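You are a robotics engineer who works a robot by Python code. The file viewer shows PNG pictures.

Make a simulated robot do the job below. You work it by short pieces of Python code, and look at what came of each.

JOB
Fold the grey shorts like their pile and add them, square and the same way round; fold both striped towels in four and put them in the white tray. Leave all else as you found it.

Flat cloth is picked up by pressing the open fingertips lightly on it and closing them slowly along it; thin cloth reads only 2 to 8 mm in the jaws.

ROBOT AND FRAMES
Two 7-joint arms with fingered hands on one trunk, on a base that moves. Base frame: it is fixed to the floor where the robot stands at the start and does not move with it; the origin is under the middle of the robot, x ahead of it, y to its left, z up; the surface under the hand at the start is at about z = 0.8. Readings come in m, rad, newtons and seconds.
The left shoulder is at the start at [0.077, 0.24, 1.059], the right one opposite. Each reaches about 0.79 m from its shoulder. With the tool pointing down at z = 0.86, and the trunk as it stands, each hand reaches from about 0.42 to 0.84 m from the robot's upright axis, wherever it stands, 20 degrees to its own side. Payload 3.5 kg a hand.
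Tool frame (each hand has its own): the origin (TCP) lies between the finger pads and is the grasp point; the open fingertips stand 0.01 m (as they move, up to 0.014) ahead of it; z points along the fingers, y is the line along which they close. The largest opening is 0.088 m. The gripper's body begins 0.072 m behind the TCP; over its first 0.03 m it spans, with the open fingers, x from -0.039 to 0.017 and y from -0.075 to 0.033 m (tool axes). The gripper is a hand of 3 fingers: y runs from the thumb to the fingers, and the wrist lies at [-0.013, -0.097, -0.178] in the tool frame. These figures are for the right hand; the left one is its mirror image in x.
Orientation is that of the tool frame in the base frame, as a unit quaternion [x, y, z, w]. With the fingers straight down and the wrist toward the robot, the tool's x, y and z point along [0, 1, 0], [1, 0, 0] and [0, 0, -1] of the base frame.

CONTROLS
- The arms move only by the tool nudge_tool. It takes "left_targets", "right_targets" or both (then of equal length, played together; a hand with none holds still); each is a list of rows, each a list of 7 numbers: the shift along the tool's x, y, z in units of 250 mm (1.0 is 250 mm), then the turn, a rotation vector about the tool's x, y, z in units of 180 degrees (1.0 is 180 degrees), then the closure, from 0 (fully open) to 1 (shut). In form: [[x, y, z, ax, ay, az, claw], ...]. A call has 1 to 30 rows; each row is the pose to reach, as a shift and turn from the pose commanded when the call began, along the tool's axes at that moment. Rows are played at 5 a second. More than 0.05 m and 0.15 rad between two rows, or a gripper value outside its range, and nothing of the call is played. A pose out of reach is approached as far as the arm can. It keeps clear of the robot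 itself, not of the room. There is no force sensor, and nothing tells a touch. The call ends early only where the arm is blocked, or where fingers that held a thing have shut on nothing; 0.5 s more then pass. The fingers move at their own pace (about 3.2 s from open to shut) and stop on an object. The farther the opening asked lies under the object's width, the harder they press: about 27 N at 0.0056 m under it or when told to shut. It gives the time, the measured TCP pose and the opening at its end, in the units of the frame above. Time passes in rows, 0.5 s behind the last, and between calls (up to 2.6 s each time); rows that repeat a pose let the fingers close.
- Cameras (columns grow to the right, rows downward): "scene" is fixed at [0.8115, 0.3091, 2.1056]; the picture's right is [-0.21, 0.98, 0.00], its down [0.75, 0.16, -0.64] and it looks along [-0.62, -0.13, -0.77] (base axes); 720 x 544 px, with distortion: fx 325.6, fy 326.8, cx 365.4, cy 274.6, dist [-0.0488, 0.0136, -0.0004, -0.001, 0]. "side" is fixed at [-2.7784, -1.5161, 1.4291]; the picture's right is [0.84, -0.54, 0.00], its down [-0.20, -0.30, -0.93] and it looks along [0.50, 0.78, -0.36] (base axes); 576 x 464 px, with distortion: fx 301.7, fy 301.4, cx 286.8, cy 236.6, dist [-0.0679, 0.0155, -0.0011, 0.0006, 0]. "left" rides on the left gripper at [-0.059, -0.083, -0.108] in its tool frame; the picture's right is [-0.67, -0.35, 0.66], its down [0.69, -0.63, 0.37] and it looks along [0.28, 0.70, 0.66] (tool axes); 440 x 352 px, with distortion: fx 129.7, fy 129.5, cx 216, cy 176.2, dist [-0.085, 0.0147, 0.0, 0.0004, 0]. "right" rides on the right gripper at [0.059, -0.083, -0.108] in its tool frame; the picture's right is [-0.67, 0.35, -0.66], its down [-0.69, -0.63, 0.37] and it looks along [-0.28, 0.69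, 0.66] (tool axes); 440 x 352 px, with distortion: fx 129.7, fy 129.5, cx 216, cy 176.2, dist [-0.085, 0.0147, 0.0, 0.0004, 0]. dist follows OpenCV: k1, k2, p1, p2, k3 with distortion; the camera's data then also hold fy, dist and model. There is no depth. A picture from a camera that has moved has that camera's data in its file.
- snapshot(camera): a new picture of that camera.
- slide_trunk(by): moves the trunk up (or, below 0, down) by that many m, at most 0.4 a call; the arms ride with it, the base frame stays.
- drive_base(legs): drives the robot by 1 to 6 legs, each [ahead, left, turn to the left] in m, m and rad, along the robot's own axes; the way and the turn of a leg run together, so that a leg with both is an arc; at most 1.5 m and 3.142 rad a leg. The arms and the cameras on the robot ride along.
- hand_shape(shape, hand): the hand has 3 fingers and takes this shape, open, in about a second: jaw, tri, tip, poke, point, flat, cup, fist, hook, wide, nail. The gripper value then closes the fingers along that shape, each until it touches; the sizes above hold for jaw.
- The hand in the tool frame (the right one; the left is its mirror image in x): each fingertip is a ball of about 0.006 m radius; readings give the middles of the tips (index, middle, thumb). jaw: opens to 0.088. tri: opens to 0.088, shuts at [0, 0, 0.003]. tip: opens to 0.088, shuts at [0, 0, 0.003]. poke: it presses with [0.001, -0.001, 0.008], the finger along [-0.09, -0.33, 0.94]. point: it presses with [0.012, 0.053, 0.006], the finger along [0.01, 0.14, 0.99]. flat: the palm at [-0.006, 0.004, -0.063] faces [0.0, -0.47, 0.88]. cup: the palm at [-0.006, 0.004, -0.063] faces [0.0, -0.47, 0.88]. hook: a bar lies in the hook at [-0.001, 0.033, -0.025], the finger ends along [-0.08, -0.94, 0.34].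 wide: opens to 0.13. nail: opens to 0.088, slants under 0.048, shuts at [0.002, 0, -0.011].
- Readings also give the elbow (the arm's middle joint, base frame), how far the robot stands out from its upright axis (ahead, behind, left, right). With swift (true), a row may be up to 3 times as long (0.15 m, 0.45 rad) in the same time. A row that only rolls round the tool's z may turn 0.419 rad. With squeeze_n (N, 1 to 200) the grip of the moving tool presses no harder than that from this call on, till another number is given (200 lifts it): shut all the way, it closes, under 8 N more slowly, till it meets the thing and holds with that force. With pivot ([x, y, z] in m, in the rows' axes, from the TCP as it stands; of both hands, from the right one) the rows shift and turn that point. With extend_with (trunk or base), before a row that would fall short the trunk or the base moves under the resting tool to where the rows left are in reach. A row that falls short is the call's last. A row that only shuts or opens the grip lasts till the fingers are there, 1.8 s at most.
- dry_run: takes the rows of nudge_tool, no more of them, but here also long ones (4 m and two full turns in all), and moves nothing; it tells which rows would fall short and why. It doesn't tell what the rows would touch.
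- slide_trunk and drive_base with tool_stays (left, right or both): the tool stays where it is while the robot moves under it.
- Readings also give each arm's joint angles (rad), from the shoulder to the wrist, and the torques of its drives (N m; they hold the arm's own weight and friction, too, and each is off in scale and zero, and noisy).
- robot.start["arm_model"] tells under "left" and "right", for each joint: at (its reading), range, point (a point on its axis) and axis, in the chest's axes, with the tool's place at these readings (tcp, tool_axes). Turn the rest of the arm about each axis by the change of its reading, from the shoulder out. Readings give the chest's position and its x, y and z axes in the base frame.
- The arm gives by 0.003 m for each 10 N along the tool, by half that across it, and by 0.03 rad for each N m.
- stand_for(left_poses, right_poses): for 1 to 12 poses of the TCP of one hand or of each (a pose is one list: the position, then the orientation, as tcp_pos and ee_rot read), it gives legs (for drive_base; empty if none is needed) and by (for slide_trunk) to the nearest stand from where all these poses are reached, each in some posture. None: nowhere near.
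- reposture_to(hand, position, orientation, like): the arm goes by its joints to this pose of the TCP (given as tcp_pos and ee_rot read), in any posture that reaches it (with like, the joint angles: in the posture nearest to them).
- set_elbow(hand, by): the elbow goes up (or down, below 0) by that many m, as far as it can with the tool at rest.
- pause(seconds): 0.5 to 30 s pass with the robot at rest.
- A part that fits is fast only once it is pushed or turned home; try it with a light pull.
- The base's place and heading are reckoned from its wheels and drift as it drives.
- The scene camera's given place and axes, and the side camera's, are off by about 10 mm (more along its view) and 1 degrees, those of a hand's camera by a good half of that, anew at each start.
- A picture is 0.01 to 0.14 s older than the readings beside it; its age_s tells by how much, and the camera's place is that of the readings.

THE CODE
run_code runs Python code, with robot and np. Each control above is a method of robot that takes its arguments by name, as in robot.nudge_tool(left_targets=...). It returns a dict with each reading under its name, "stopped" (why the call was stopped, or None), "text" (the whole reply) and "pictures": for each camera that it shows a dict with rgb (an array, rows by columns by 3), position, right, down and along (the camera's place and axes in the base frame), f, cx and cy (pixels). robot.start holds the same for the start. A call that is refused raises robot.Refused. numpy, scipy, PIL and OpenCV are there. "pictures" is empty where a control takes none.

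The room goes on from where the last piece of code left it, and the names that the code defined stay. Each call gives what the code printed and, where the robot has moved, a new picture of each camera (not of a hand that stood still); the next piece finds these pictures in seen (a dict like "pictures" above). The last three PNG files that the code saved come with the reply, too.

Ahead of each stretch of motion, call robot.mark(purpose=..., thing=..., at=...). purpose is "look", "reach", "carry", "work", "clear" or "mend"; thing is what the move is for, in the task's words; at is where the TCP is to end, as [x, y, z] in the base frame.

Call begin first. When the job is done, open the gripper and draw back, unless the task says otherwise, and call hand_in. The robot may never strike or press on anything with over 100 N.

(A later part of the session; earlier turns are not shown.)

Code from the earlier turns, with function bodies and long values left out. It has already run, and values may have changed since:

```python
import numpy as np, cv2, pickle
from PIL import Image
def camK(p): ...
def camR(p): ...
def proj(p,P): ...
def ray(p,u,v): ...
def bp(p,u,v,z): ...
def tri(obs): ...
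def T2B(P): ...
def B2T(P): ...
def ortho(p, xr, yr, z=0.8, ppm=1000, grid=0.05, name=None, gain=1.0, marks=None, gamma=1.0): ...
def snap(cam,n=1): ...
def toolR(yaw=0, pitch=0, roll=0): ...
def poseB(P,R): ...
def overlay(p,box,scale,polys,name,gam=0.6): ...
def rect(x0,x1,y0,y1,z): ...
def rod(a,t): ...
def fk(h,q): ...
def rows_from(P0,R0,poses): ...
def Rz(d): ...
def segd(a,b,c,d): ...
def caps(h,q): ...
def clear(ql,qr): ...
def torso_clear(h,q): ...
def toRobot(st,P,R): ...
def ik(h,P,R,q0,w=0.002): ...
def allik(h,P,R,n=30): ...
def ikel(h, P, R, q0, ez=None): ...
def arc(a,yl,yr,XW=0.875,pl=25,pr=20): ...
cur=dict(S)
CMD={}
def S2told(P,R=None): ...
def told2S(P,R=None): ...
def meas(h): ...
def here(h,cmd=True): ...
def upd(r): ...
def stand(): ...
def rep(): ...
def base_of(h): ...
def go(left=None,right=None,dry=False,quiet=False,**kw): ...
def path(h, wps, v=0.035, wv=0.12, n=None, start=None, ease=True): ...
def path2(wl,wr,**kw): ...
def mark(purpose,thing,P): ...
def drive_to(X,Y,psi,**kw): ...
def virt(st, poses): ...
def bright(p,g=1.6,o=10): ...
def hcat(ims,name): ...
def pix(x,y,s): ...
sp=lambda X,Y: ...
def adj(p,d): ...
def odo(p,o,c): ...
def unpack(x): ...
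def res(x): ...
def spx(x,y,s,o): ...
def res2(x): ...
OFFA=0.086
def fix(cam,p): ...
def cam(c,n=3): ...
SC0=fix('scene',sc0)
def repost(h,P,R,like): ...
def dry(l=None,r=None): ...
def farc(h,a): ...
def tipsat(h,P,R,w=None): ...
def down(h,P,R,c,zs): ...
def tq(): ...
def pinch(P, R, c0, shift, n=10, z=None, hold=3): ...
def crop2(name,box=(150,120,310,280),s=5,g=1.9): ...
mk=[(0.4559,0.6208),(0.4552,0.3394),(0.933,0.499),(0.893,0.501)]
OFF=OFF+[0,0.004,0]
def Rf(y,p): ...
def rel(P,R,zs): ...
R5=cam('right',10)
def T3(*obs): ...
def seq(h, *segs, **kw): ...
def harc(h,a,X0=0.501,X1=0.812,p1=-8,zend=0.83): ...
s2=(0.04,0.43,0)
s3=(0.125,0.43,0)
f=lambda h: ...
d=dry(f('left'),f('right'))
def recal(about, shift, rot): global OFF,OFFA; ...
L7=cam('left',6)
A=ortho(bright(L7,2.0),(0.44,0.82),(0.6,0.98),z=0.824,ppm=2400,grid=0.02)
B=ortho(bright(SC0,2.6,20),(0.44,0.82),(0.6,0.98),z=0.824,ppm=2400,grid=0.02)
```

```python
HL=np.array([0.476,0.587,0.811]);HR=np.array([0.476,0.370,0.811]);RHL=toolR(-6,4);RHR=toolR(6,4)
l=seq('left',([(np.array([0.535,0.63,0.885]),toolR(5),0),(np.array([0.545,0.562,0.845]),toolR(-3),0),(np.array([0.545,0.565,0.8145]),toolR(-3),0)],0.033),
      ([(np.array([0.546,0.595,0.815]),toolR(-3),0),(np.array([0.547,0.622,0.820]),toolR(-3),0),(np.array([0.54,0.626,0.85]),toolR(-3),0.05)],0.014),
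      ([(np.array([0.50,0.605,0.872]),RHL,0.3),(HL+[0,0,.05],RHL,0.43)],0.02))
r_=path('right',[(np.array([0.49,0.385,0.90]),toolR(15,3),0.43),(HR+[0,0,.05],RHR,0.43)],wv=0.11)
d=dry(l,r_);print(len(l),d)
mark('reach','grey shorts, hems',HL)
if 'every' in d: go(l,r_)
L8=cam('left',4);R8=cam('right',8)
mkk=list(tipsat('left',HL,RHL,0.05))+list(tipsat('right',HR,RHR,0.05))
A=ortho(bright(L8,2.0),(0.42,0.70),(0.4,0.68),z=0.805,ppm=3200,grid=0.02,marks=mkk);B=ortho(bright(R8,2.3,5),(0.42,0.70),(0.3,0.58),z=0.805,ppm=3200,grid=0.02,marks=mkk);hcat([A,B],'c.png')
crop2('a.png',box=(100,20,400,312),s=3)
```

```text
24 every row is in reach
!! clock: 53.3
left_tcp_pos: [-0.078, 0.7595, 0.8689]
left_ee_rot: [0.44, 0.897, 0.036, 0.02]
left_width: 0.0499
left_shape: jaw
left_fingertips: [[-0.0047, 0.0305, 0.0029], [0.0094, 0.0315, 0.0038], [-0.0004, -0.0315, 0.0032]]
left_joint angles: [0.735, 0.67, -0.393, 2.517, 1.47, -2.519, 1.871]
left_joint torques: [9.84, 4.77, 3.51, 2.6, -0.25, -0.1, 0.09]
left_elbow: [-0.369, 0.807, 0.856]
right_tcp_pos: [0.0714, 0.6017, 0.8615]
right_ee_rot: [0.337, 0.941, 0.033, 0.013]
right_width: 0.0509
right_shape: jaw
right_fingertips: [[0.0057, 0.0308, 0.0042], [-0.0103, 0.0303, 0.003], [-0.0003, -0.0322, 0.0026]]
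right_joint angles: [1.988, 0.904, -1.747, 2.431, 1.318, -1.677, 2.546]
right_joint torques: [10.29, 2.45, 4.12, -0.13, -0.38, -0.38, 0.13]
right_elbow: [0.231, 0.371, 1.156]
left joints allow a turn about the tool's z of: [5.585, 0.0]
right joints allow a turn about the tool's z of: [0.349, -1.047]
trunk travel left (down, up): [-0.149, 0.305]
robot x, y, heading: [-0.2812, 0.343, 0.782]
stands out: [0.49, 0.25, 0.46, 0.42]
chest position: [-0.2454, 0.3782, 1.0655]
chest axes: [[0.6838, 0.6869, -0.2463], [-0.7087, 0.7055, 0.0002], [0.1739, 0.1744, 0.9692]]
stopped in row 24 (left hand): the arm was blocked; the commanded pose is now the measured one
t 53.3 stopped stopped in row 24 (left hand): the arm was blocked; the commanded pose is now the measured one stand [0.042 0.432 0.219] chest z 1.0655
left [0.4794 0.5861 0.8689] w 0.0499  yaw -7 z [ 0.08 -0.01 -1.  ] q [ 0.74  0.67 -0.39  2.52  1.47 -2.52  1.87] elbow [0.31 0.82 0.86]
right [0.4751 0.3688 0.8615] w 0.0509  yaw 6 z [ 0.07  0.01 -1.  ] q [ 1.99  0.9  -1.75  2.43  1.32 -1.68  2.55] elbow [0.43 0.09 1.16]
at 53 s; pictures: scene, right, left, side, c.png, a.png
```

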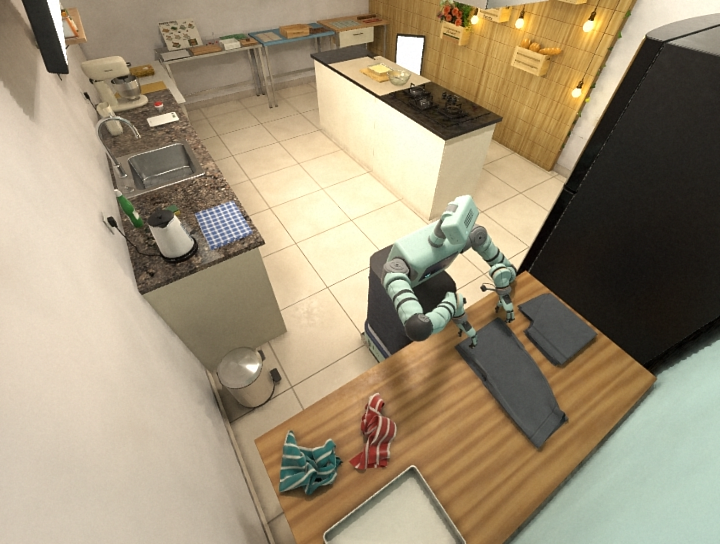

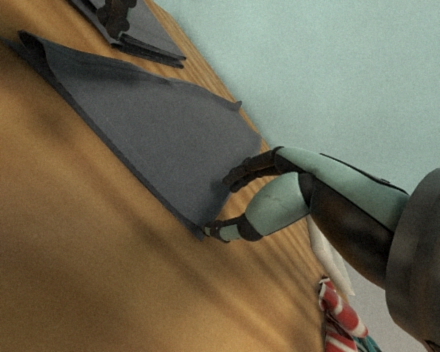

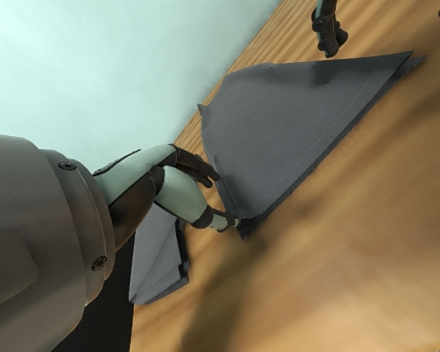

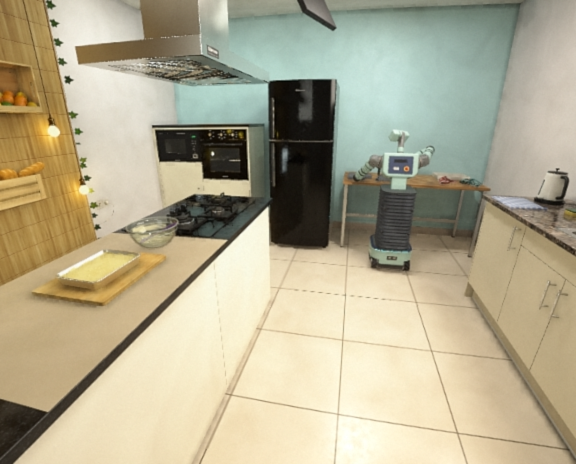

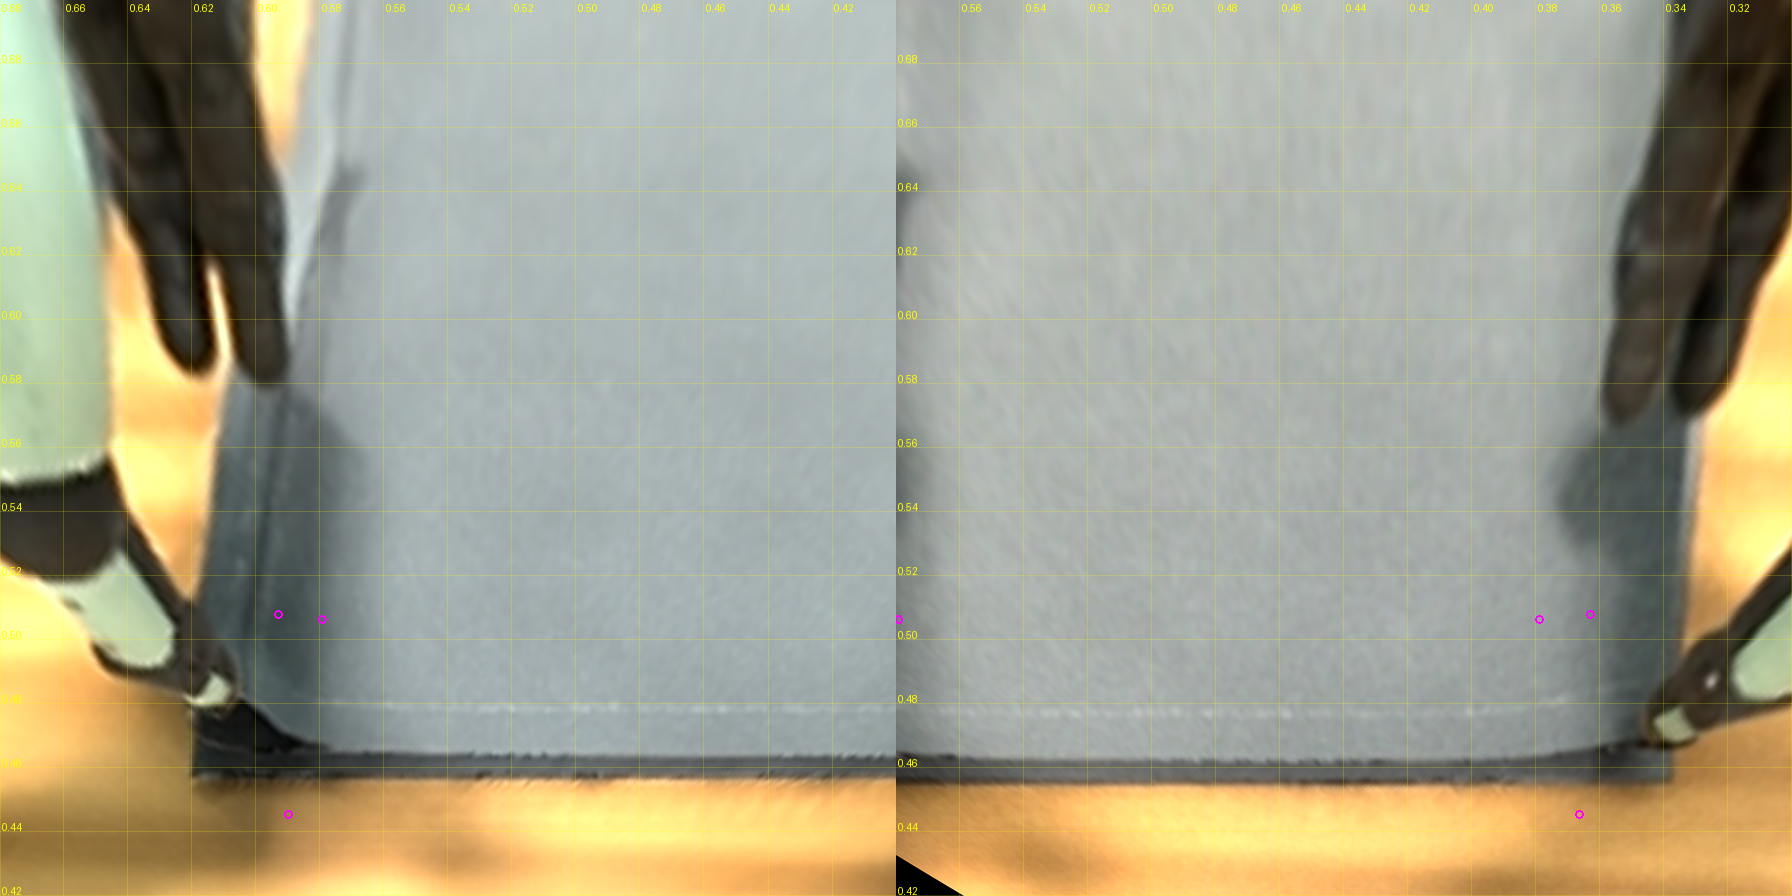

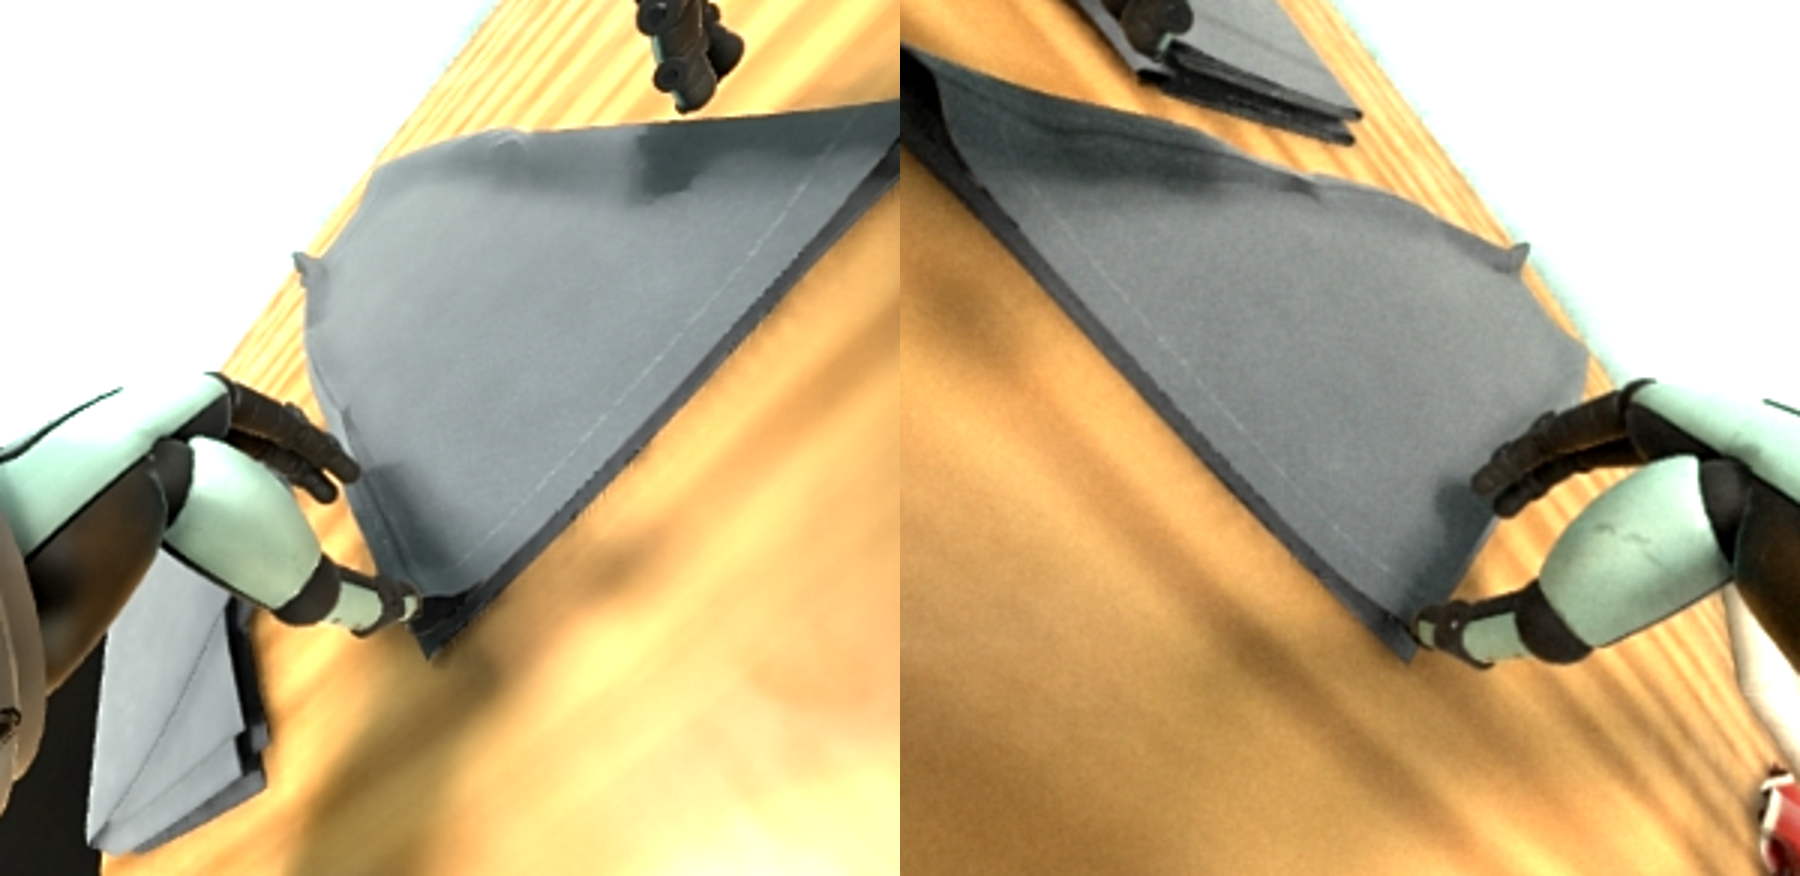

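```python
lastl=l;lastq=[0.87,1.84,-0.68,2.24,1.48,-1.36,1.76]
def simarm(h,rows,q=None,st=None,start=None):
    st=stand() if st is None else st;q=np.array(cur[h+'_joint angles'] if q is None else q,float);out=[]
    for p in rows:
        q,e=ik(h,*toRobot(st,p[0],p[1]),q,w=0.003);el=caps(h,q)[0][1]
        out.append((q,e,Rz(st[2])@el+[st[0],st[1],0]))
    return out
o_=simarm('left',lastl,lastq)
for q,e,el in o_[::4]+[o_[-1]]:print(np.round(q,2),round(e,3),np.round(el,2))
mark('mend','left elbow away from the table edge',here('left',False)[0])
r=robot.set_elbow(hand='left',by=0.27);upd(r);print(r['text'][-300:]);CMD.clear();rep()
```

```text
[ 0.89  1.81 -0.67  2.24  1.49 -1.4   1.77] 0.0 [0.21 0.96 1.13]
[ 1.13  1.42 -0.78  2.33  1.52 -1.79  1.94] 0.0 [0.3  0.93 1.06]
[ 1.25  1.01 -0.95  2.22  1.38 -1.9   1.95] 0.0 [0.38 0.86 1.  ]
[ 1.13  1.04 -0.96  2.2   1.22 -1.76  1.84] 0.0 [0.36 0.87 0.98]
[ 1.09  1.19 -0.89  2.24  1.26 -1.64  1.72] 0.0 [0.33 0.9  1.  ]
[ 1.15  1.25 -0.86  2.4   1.35 -1.74  1.83] 0.0 [0.33 0.91 1.02]
[ 0.62  0.34 -0.23  2.48  1.48 -2.83  1.76] 0.006 [0.28 0.74 0.8 ]
03]
right_elbow: [0.23, 0.371, 1.157]
trunk travel left (down, up): [-0.149, 0.305]
robot x, y, heading: [-0.2721, 0.346, 0.79]
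stands out: [0.49, 0.25, 0.48, 0.41]
chest position: [-0.2454, 0.3791, 1.0668]
chest axes: [[0.6841, 0.6869, -0.2454], [-0.7086, 0.7056, -0.0003], [0.1729, 0.1741, 0.9694]]
t 54.0 stopped None stand [0.051 0.428 0.678] chest z 1.0668
left [0.4801 0.5862 0.8696] w 0.0501  yaw -7 z [ 0.08 -0.01 -1.  ] q [ 0.77  0.74 -0.44  2.52  1.45 -2.44  1.89] elbow [0.31 0.84 0.88]
right [0.4752 0.3694 0.8618] w 0.0509  yaw 6 z [ 0.07  0.01 -1.  ] q [ 1.98  0.9  -1.75  2.43  1.31 -1.68  2.55] elbow [0.43 0.09 1.16]
at 54 s; pictures: scene, side
```

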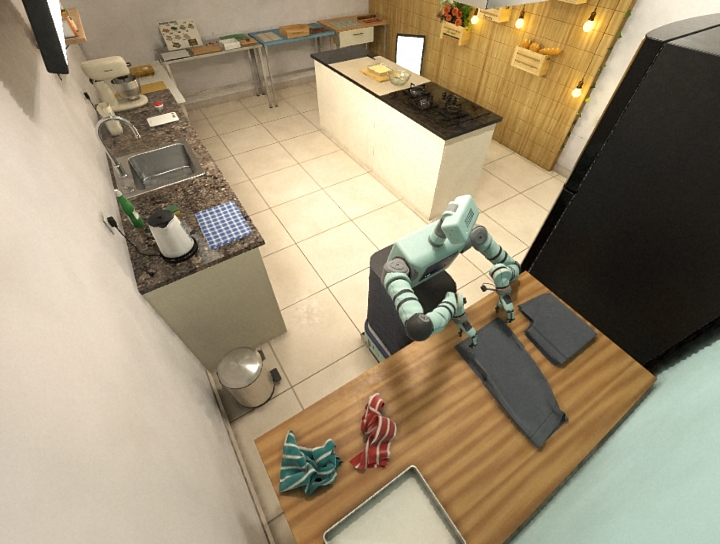

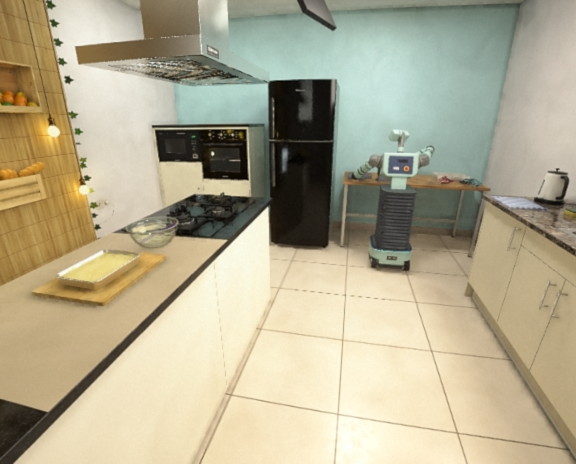

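```python
def stand():
    ax=np.array(cur['chest axes']);yv=ax[1];t=np.arctan2(-yv[0],yv[1]);c=np.array(cur['chest position'])
    P=told2S([c[0]-0.0465*np.cos(t),c[1]-0.0465*np.sin(t),0]);return np.array([P[0],P[1],np.rad2deg(t)-45-OFFA])
st=stand();print(st)
mark('mend','left elbow away from the table edge',here('left',False)[0])
drive_to(st[0]-0.04,st[1],st[2],tool_stays='both')
r=robot.set_elbow(hand='left',by=0.24);upd(r);CMD.clear();rep()
```

```text
[0.04667358 0.43223968 0.53554369]
t 55.6 stopped None stand [0.007 0.432 0.519] chest z 1.0667
left [0.4803 0.5859 0.869 ] w 0.0501  yaw -7 z [ 0.08 -0.01 -1.  ] q [ 0.8   0.7  -0.41  2.38  1.36 -2.31  1.71] elbow [0.28 0.83 0.87]
right [0.4761 0.3683 0.8607] w 0.0509  yaw 6 z [ 0.07  0.01 -1.  ] q [ 1.95  0.93 -1.72  2.3   1.28 -1.57  2.37] elbow [0.38 0.08 1.15]
t 57.2 stopped None stand [0.006 0.432 0.519] chest z 1.0673
left [0.4794 0.5864 0.8696] w 0.0501  yaw -7 z [ 0.08 -0.01 -1.  ] q [ 1.65  1.28 -1.47  2.41  1.19 -1.49  2.02] elbow [0.31 0.89 1.11]
right [0.4751 0.3682 0.8612] w 0.0509  yaw 6 z [ 0.07  0.01 -1.  ] q [ 1.94  0.93 -1.72  2.3   1.27 -1.57  2.37] elbow [0.38 0.08 1.15]
at 57 s; pictures: scene, side
```

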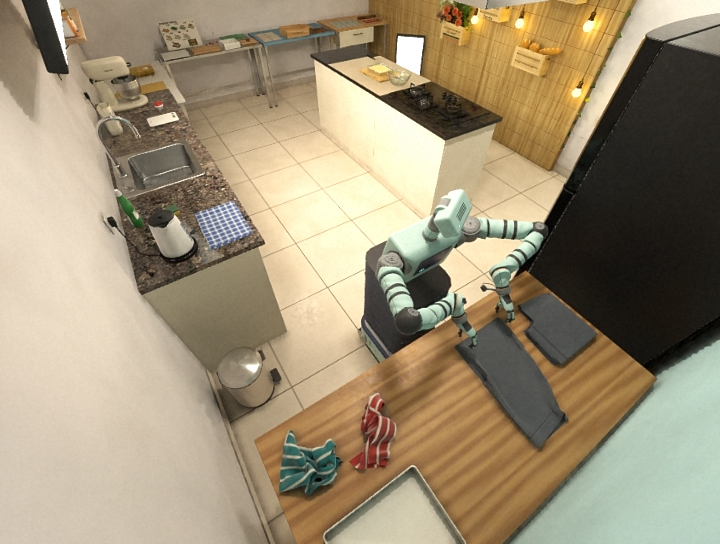

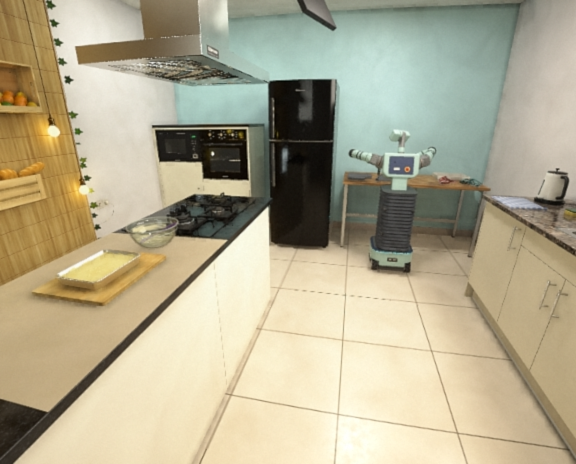

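```python
def check(left=None,right=None):
    d=dry(left,right);ok='every' in d;s=d
    for h,rows in(('left',left),('right',right)):
        if rows is None: continue
        o_=simarm(h,rows);ez=min(e[2][2] for e in o_);j4=max(e[0][3] for e in o_);ey=[min(e[2][1] for e in o_),max(e[2][1] for e in o_)]
        s+=' | %s n%d elbow z>=%.2f Y %.2f..%.2f j4<=%.2f err %.3f'%(h,len(rows),ez,ey[0],ey[1],j4,max(e[1] for e in o_))
        if ez<0.91 or j4>2.47 or ey[1]>0.99: ok=False
    print(s);return ok
def run(left=None,right=None,**kw):
    if check(left,right): return go(left,right,**kw)
    print('NOT RUN')
HL=np.array([0.474,0.584,0.810]);HR=np.array([0.473,0.372,0.810])
mark('reach','grey shorts, hems',HL)
run(down('left',HL,RHL,0.43,[.858,.842,.828,.818,.813,.810]),down('right',HR,RHR,0.43,[.853,.84,.828,.818,.813,.810]));tq()
crop2('a.png',box=(150,130,310,290),s=5)
```

```text
every row is in reach | left n6 elbow z>=1.07 Y 0.88..0.88 j4<=2.42 err 0.000 | right n6 elbow z>=1.11 Y 0.09..0.09 j4<=2.30 err 0.000
t 58.9 stopped None stand [0.006 0.432 0.519] chest z 1.0663
left [0.4739 0.5835 0.8122] w 0.0498 cmd-meas [ 0.1  0.5 -2.2] rot 0.003 yaw -6 z [ 0.07 -0.01 -1.  ] q [ 1.54  1.19 -1.54  2.37  1.01 -1.5   2.1 ] elbow [0.33 0.88 1.08]
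right [0.4728 0.3722 0.812 ] w 0.0507 cmd-meas [ 0.2 -0.2 -2. ] rot 0.003 yaw 6 z [ 0.07  0.01 -1.  ] q [ 1.83  0.86 -1.77  2.26  1.13 -1.59  2.43] elbow [0.39 0.09 1.11]
left [9.21, 3.11, 3.35, 1.27, 0.26, 0.24, -0.02] [[-0.0047, 0.0305, 0.0029], [0.0091, 0.0307, 0.0027], [-0.0004, -0.0315, 0.0032]]
right [9.06, 2.64, 3.19, 0.35, 0.16, 0.28, 0.01] [[0.0057, 0.0308, 0.0042], [-0.0105, 0.0315, 0.0037], [0.0006, -0.031, 0.0027]]
at 59 s; pictures: scene, right, left, side, a.png
```

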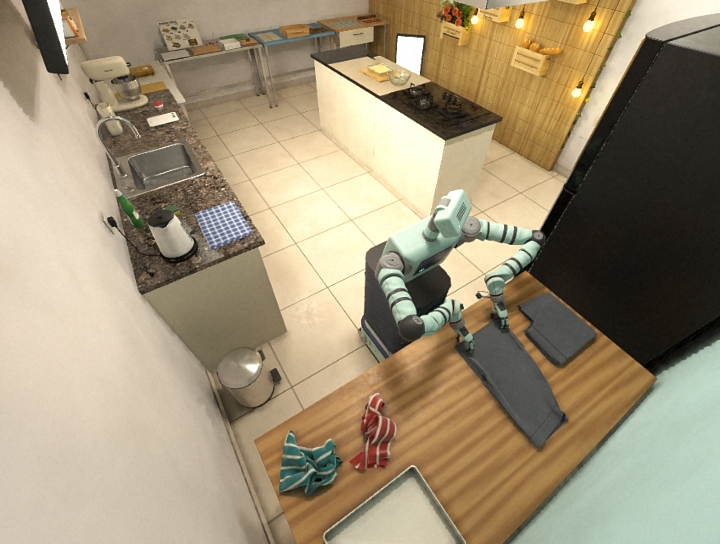

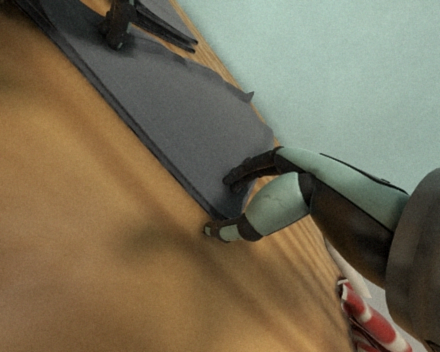

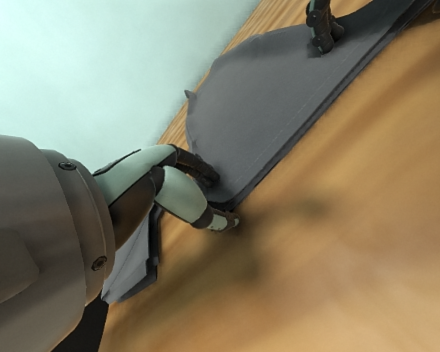

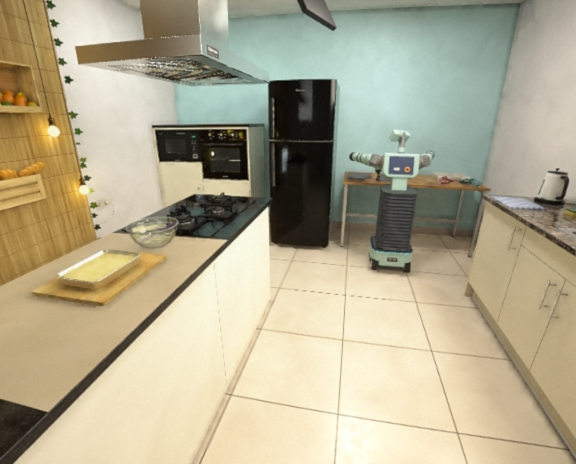

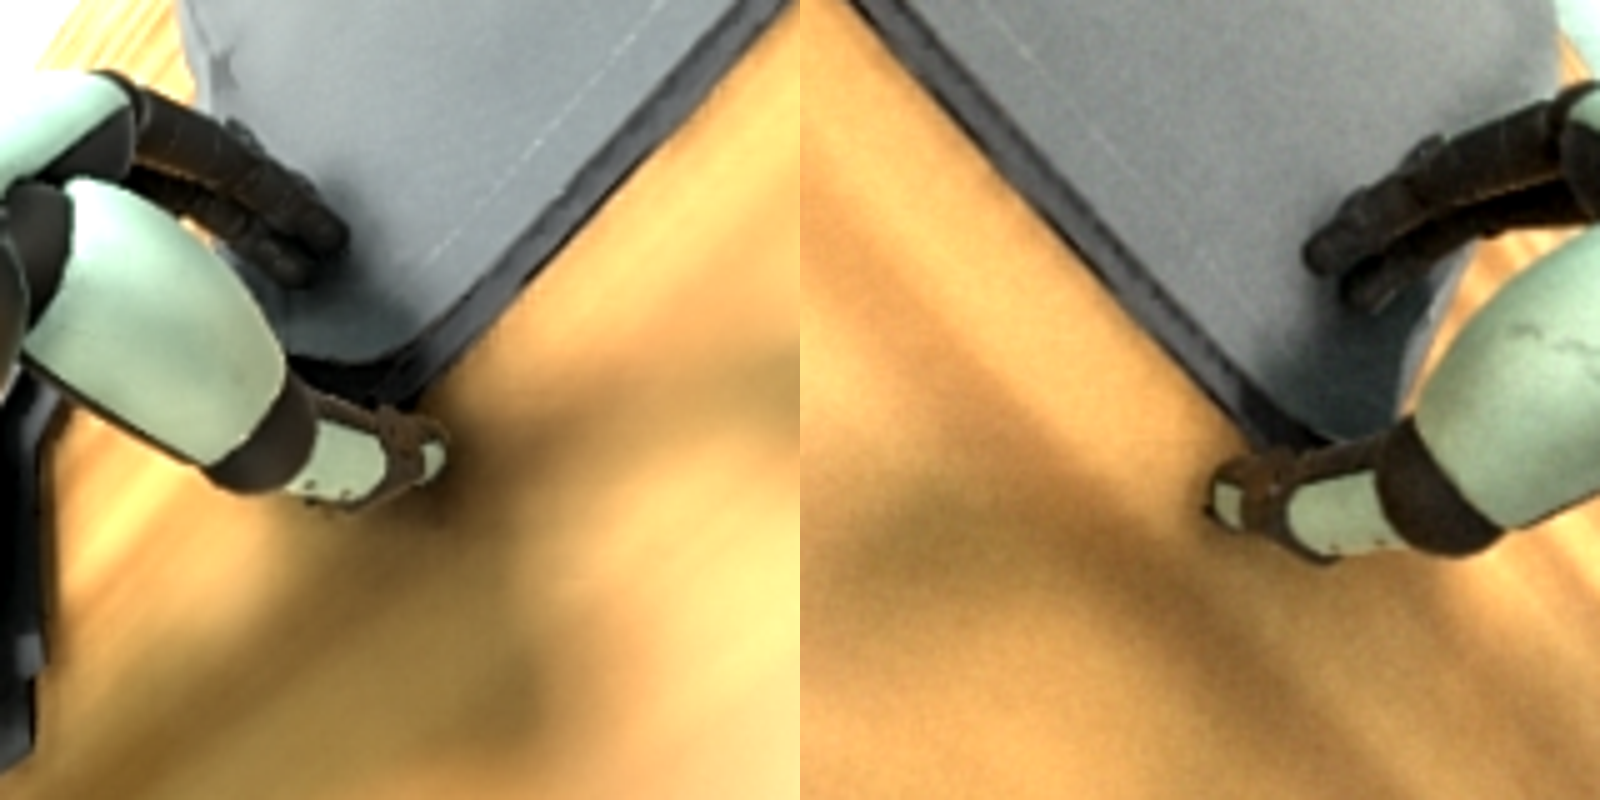

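```python
def pinch(P,R,c0,shift,n=10,z=(0.810,0.8085),hold=3):
    out=[]
    for i in range(1,n+1):
        t=i/n;Q=np.array(P,float)+R[:,1]*shift*t;Q[2]=z[0]+(z[1]-z[0])*t
        out.append((Q,R,c0+(1-c0)*t))
    return out+[out[-1]]*hold
mark('reach','grey shorts, hems',HL)
go(pinch(HL,RHL,0.43,0.023,hold=2),pinch(HR,RHR,0.43,0.023,hold=2));tq()
crop2('a.png',box=(150,130,310,290),s=5)
```

```text
t 61.8 stopped None stand [0.005 0.431 0.511] chest z 1.0661
left [0.4964 0.5801 0.8112] w 0.0072 cmd-meas [ 0.4  1.5 -2.7] rot 0.003 yaw -6 z [ 0.07 -0.01 -1.  ] q [ 1.54  1.16 -1.52  2.28  1.02 -1.44  2.04] elbow [0.33 0.87 1.07]
right [0.4954 0.3742 0.8111] w 0.0061 cmd-meas [ 0.4  0.2 -2.6] rot 0.005 yaw 6 z [ 0.07  0.01 -1.  ] q [ 1.82  0.86 -1.75  2.18  1.12 -1.52  2.34] elbow [0.4  0.09 1.11]
left [9.12, 5.06, 3.3, 0.28, -0.01, -0.2, -0.1] [[-0.0061, 0.0058, 0.002], [0.009, 0.0078, 0.0006], [0.0012, -0.0028, -0.0006]]
right [8.89, 2.99, 2.84, 0.06, 0.24, 0.1, -0.09] [[0.0062, 0.007, 0.0021], [-0.0084, 0.0067, 0.0012], [0.0017, -0.0044, 0.0003]]
at 62 s; pictures: scene, right, left, side, a.png
```

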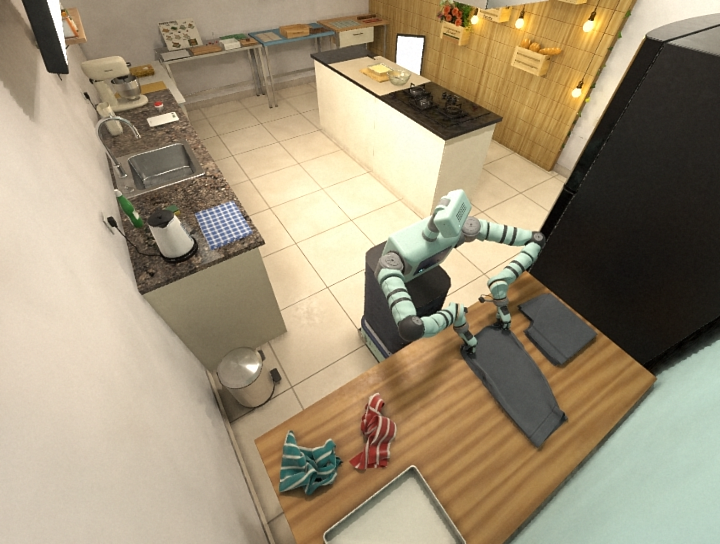

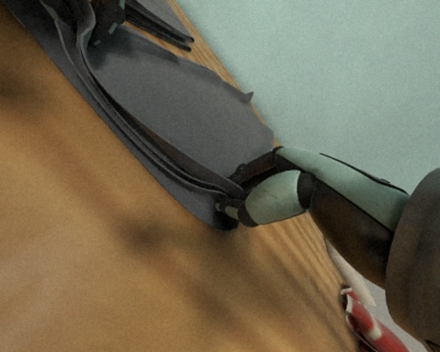

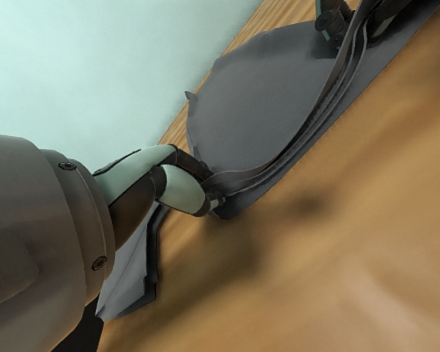

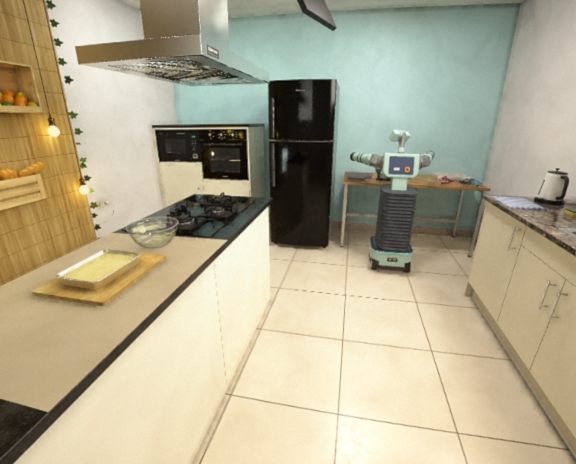

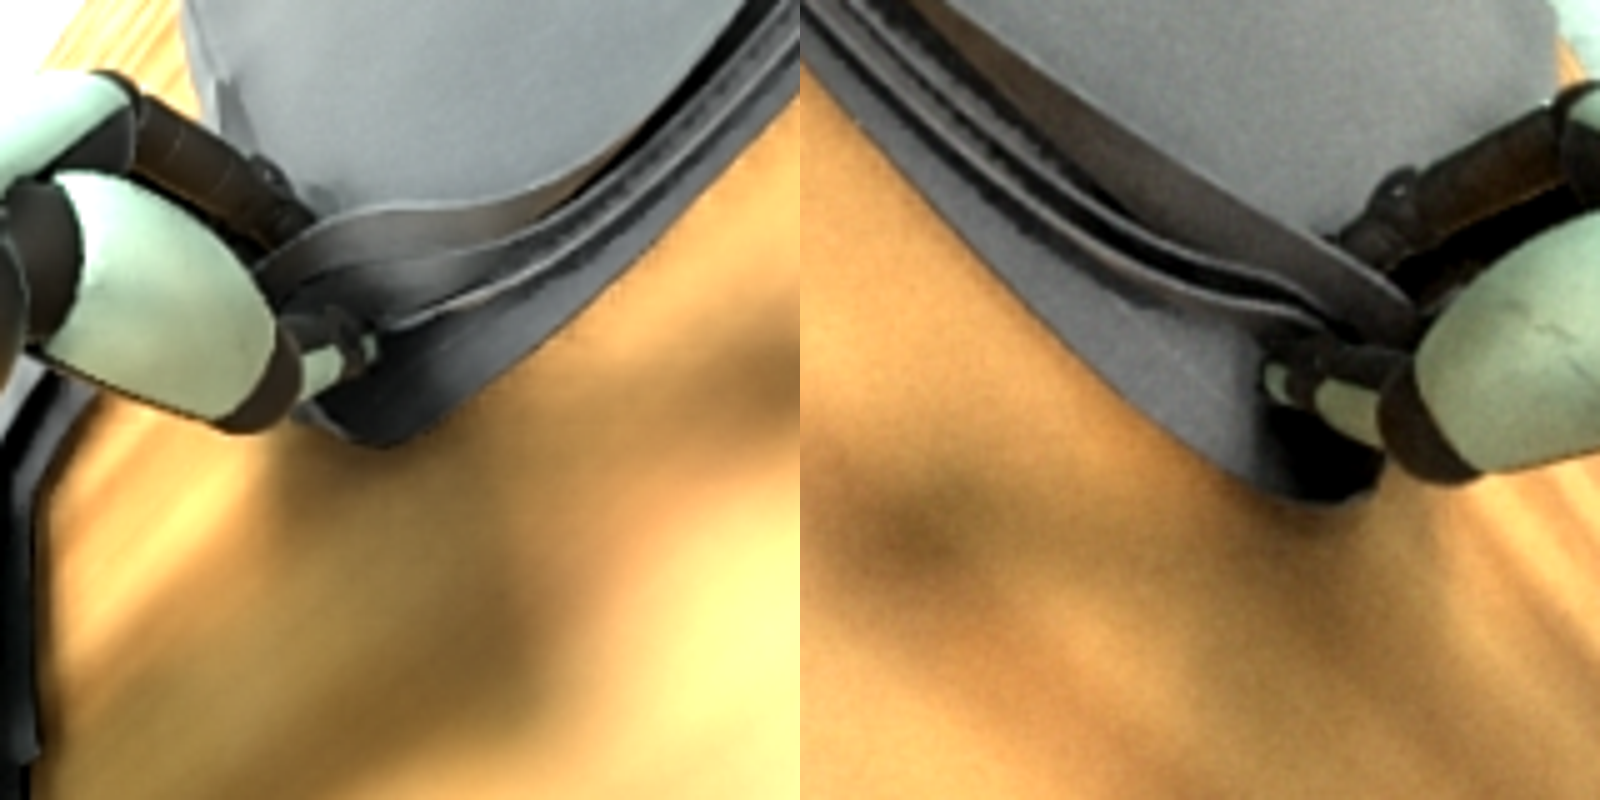

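```python
def harc(h,a,X0=0.496,X1=0.815,p1=-8,zend=0.83):
    t=a/180;Y,y={'left':(0.581,-6),'right':(0.374,6)}[h];r=(X1-X0)/2
    return np.array([X0+r-r*np.cos(np.deg2rad(a)),Y,0.812+(zend-0.812)*t+(r-0.003)*np.sin(np.deg2rad(a))]),toolR(y*(1-t),4+(p1-4)*t),1
mark('work','grey shorts, fold legs over seat',harc('left',180)[0])
A_=[3,9,17,27,37,47,56,63,68]
run([harc('left',a) for a in A_],[harc('right',a) for a in A_])
crop2('a.png',box=(140,60,440,352),s=3)
S5=cam('scene',4)
ortho(bright(S5,2.4,25),(0.38,1.0),(0.2,0.8),z=0.808,ppm=1500,name='b.png',marks=mk);
```

```text
every row is in reach | left n9 elbow z>=1.08 Y 0.84..0.87 j4<=2.30 err 0.000 | right n9 elbow z>=1.11 Y 0.08..0.10 j4<=2.19 err 0.000
t 64.9 stopped None stand [0.008 0.432 0.519] chest z 1.0657
left [0.5969 0.5815 0.9625] w 0.0061 cmd-meas [-1.2 -0.5  1.4] rot 0.006 yaw -4 z [-0.01  0.   -1.  ] q [ 1.88  1.14 -1.4   1.86  1.65 -1.45  1.58] elbow [0.34 0.84 1.15]
right [0.5962 0.3744 0.9636] w 0.004 cmd-meas [-0.5 -0.4  0.3] rot 0.005 yaw 4 z [-0.01  0.   -1.  ] q [ 2.08  0.92 -1.58  1.77  1.68 -1.41  1.76] elbow [0.38 0.1  1.18]
at 65 s; pictures: scene, right, left, side, a.png, b.png
```

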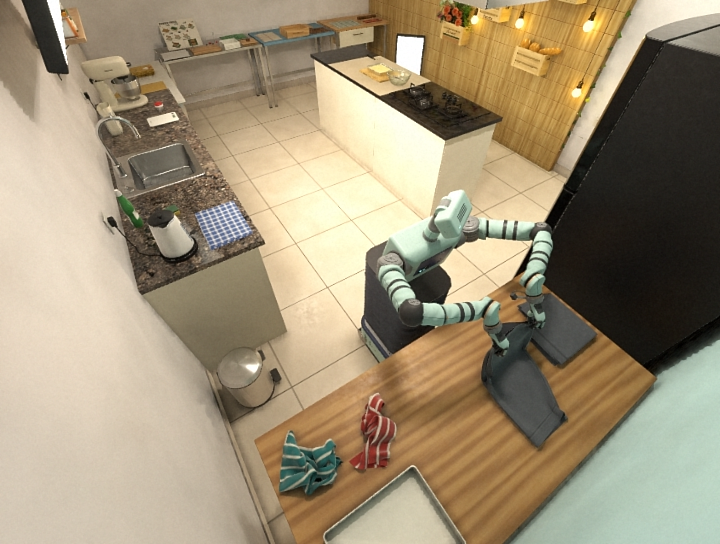

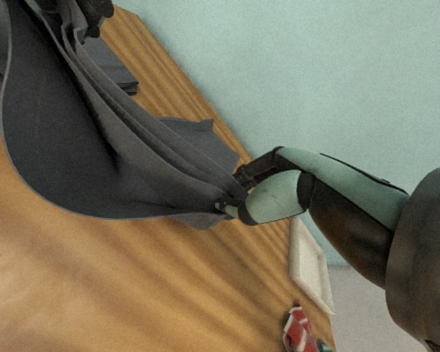

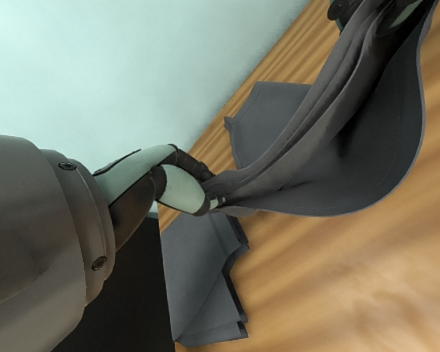

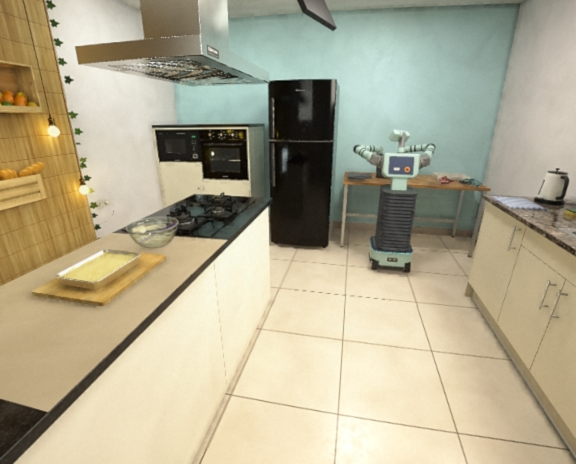

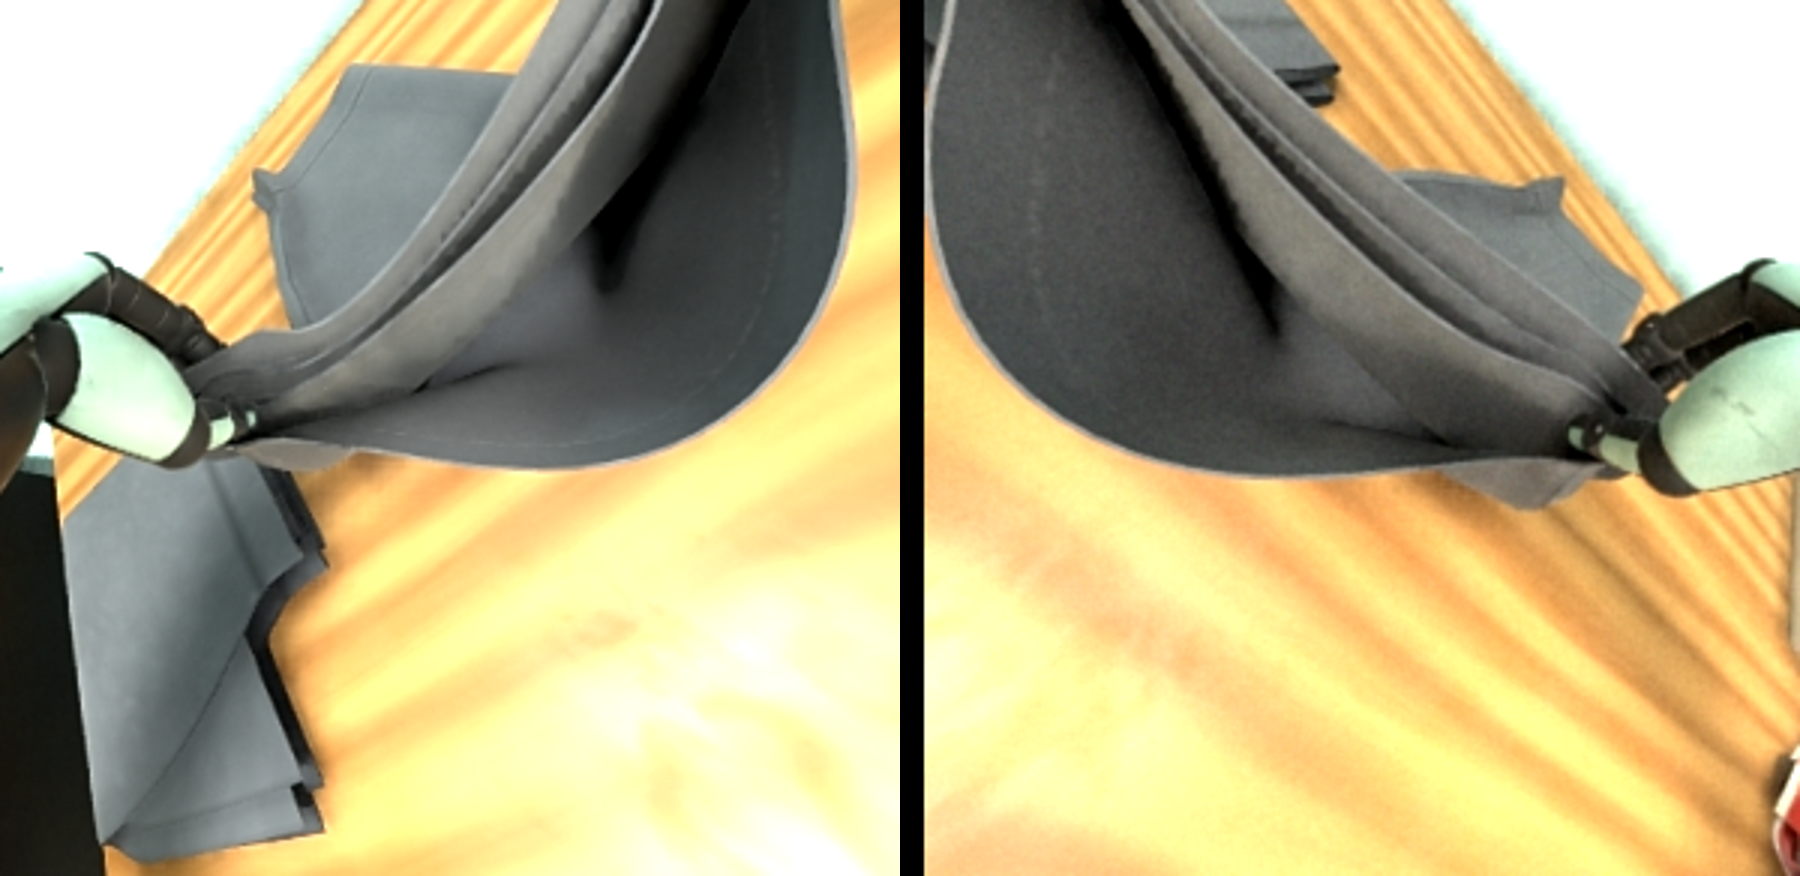

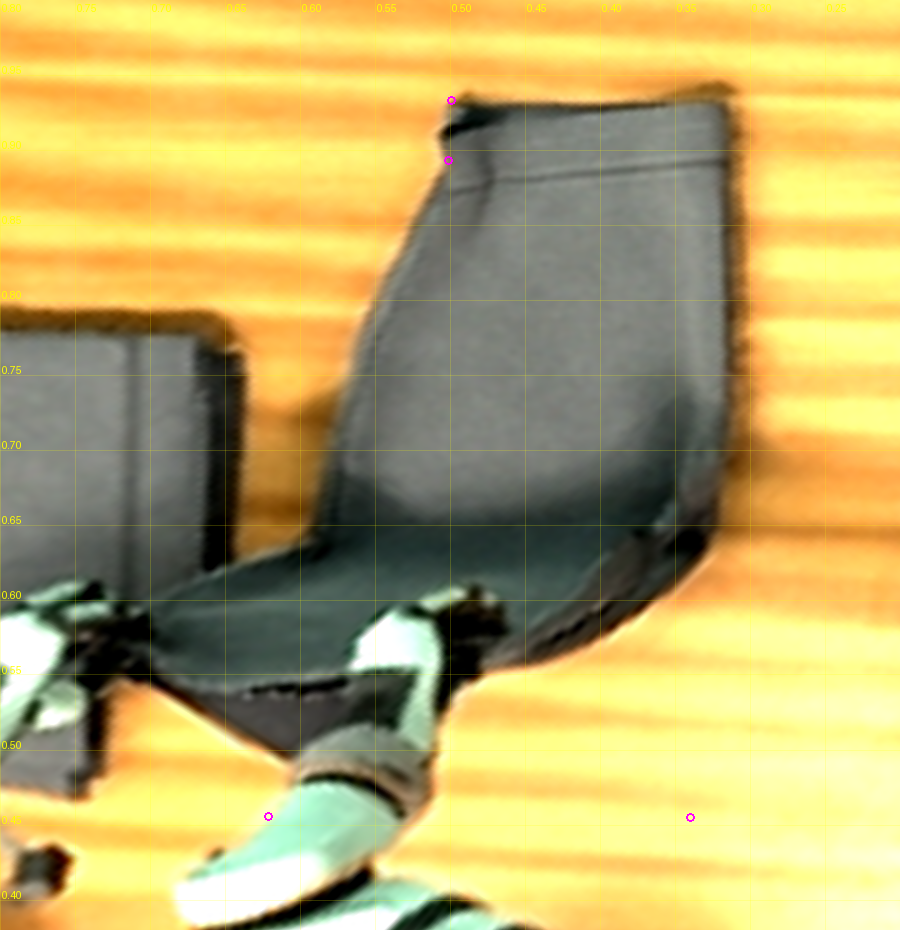

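```python
mark('work','grey shorts, fold legs over seat',harc('left',180)[0])
st=stand();drive_to(0.122,st[1],st[2]);CMD.clear()
A_=[117,125,135,145,155,163,169,173]
run([harc('left',a) for a in A_],[harc('right',a) for a in A_])
crop2('a.png',box=(140,60,440,352),s=3)
S5=cam('scene',4)
ortho(bright(S5,2.4,25),(0.55,1.0),(0.2,0.8),z=0.81,ppm=2000,name='b.png',marks=mk);
```

```text
t 67.0 stopped None stand [0.124 0.432 0.552] chest z 1.0658
left [0.7125 0.5817 0.9632] w 0.0061 cmd-meas [-1.  -1.7  0.7] rot 0.003 yaw -4 z [-0.01  0.   -1.  ] q [ 1.89  1.14 -1.4   1.86  1.66 -1.45  1.58] elbow [0.46 0.84 1.15]
right [0.7119 0.3751 0.9637] w 0.004 cmd-meas [ 0.2 -2.1  0.2] rot 0.002 yaw 4 z [-0.01  0.   -1.  ] q [ 2.08  0.92 -1.58  1.77  1.68 -1.42  1.76] elbow [0.49 0.1  1.19]
every row is in reach | left n8 elbow z>=1.07 Y 0.77..0.83 j4<=1.74 err 0.000 | right n8 elbow z>=1.09 Y 0.11..0.17 j4<=1.64 err 0.000
t 69.7 stopped None stand [0.125 0.432 0.552] chest z 1.0657
left [0.8142 0.5807 0.8479] w 0.0043 cmd-meas [-0.4  0.3  0.5] rot 0.005 yaw 0 z [-0.13  0.   -0.99] q [ 1.7   0.79 -1.4   1.21  1.6  -1.28  1.24] elbow [0.51 0.77 1.08]
right [0.8146 0.3742 0.8486] w 0.0038 cmd-meas [-0.8 -0.2 -0.2] rot 0.002 yaw 0 z [-0.13 -0.   -0.99] q [ 1.82  0.6  -1.55  1.1   1.66 -1.25  1.36] elbow [0.53 0.17 1.09]
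at 70 s; pictures: scene, right, left, side, a.png, b.png
```

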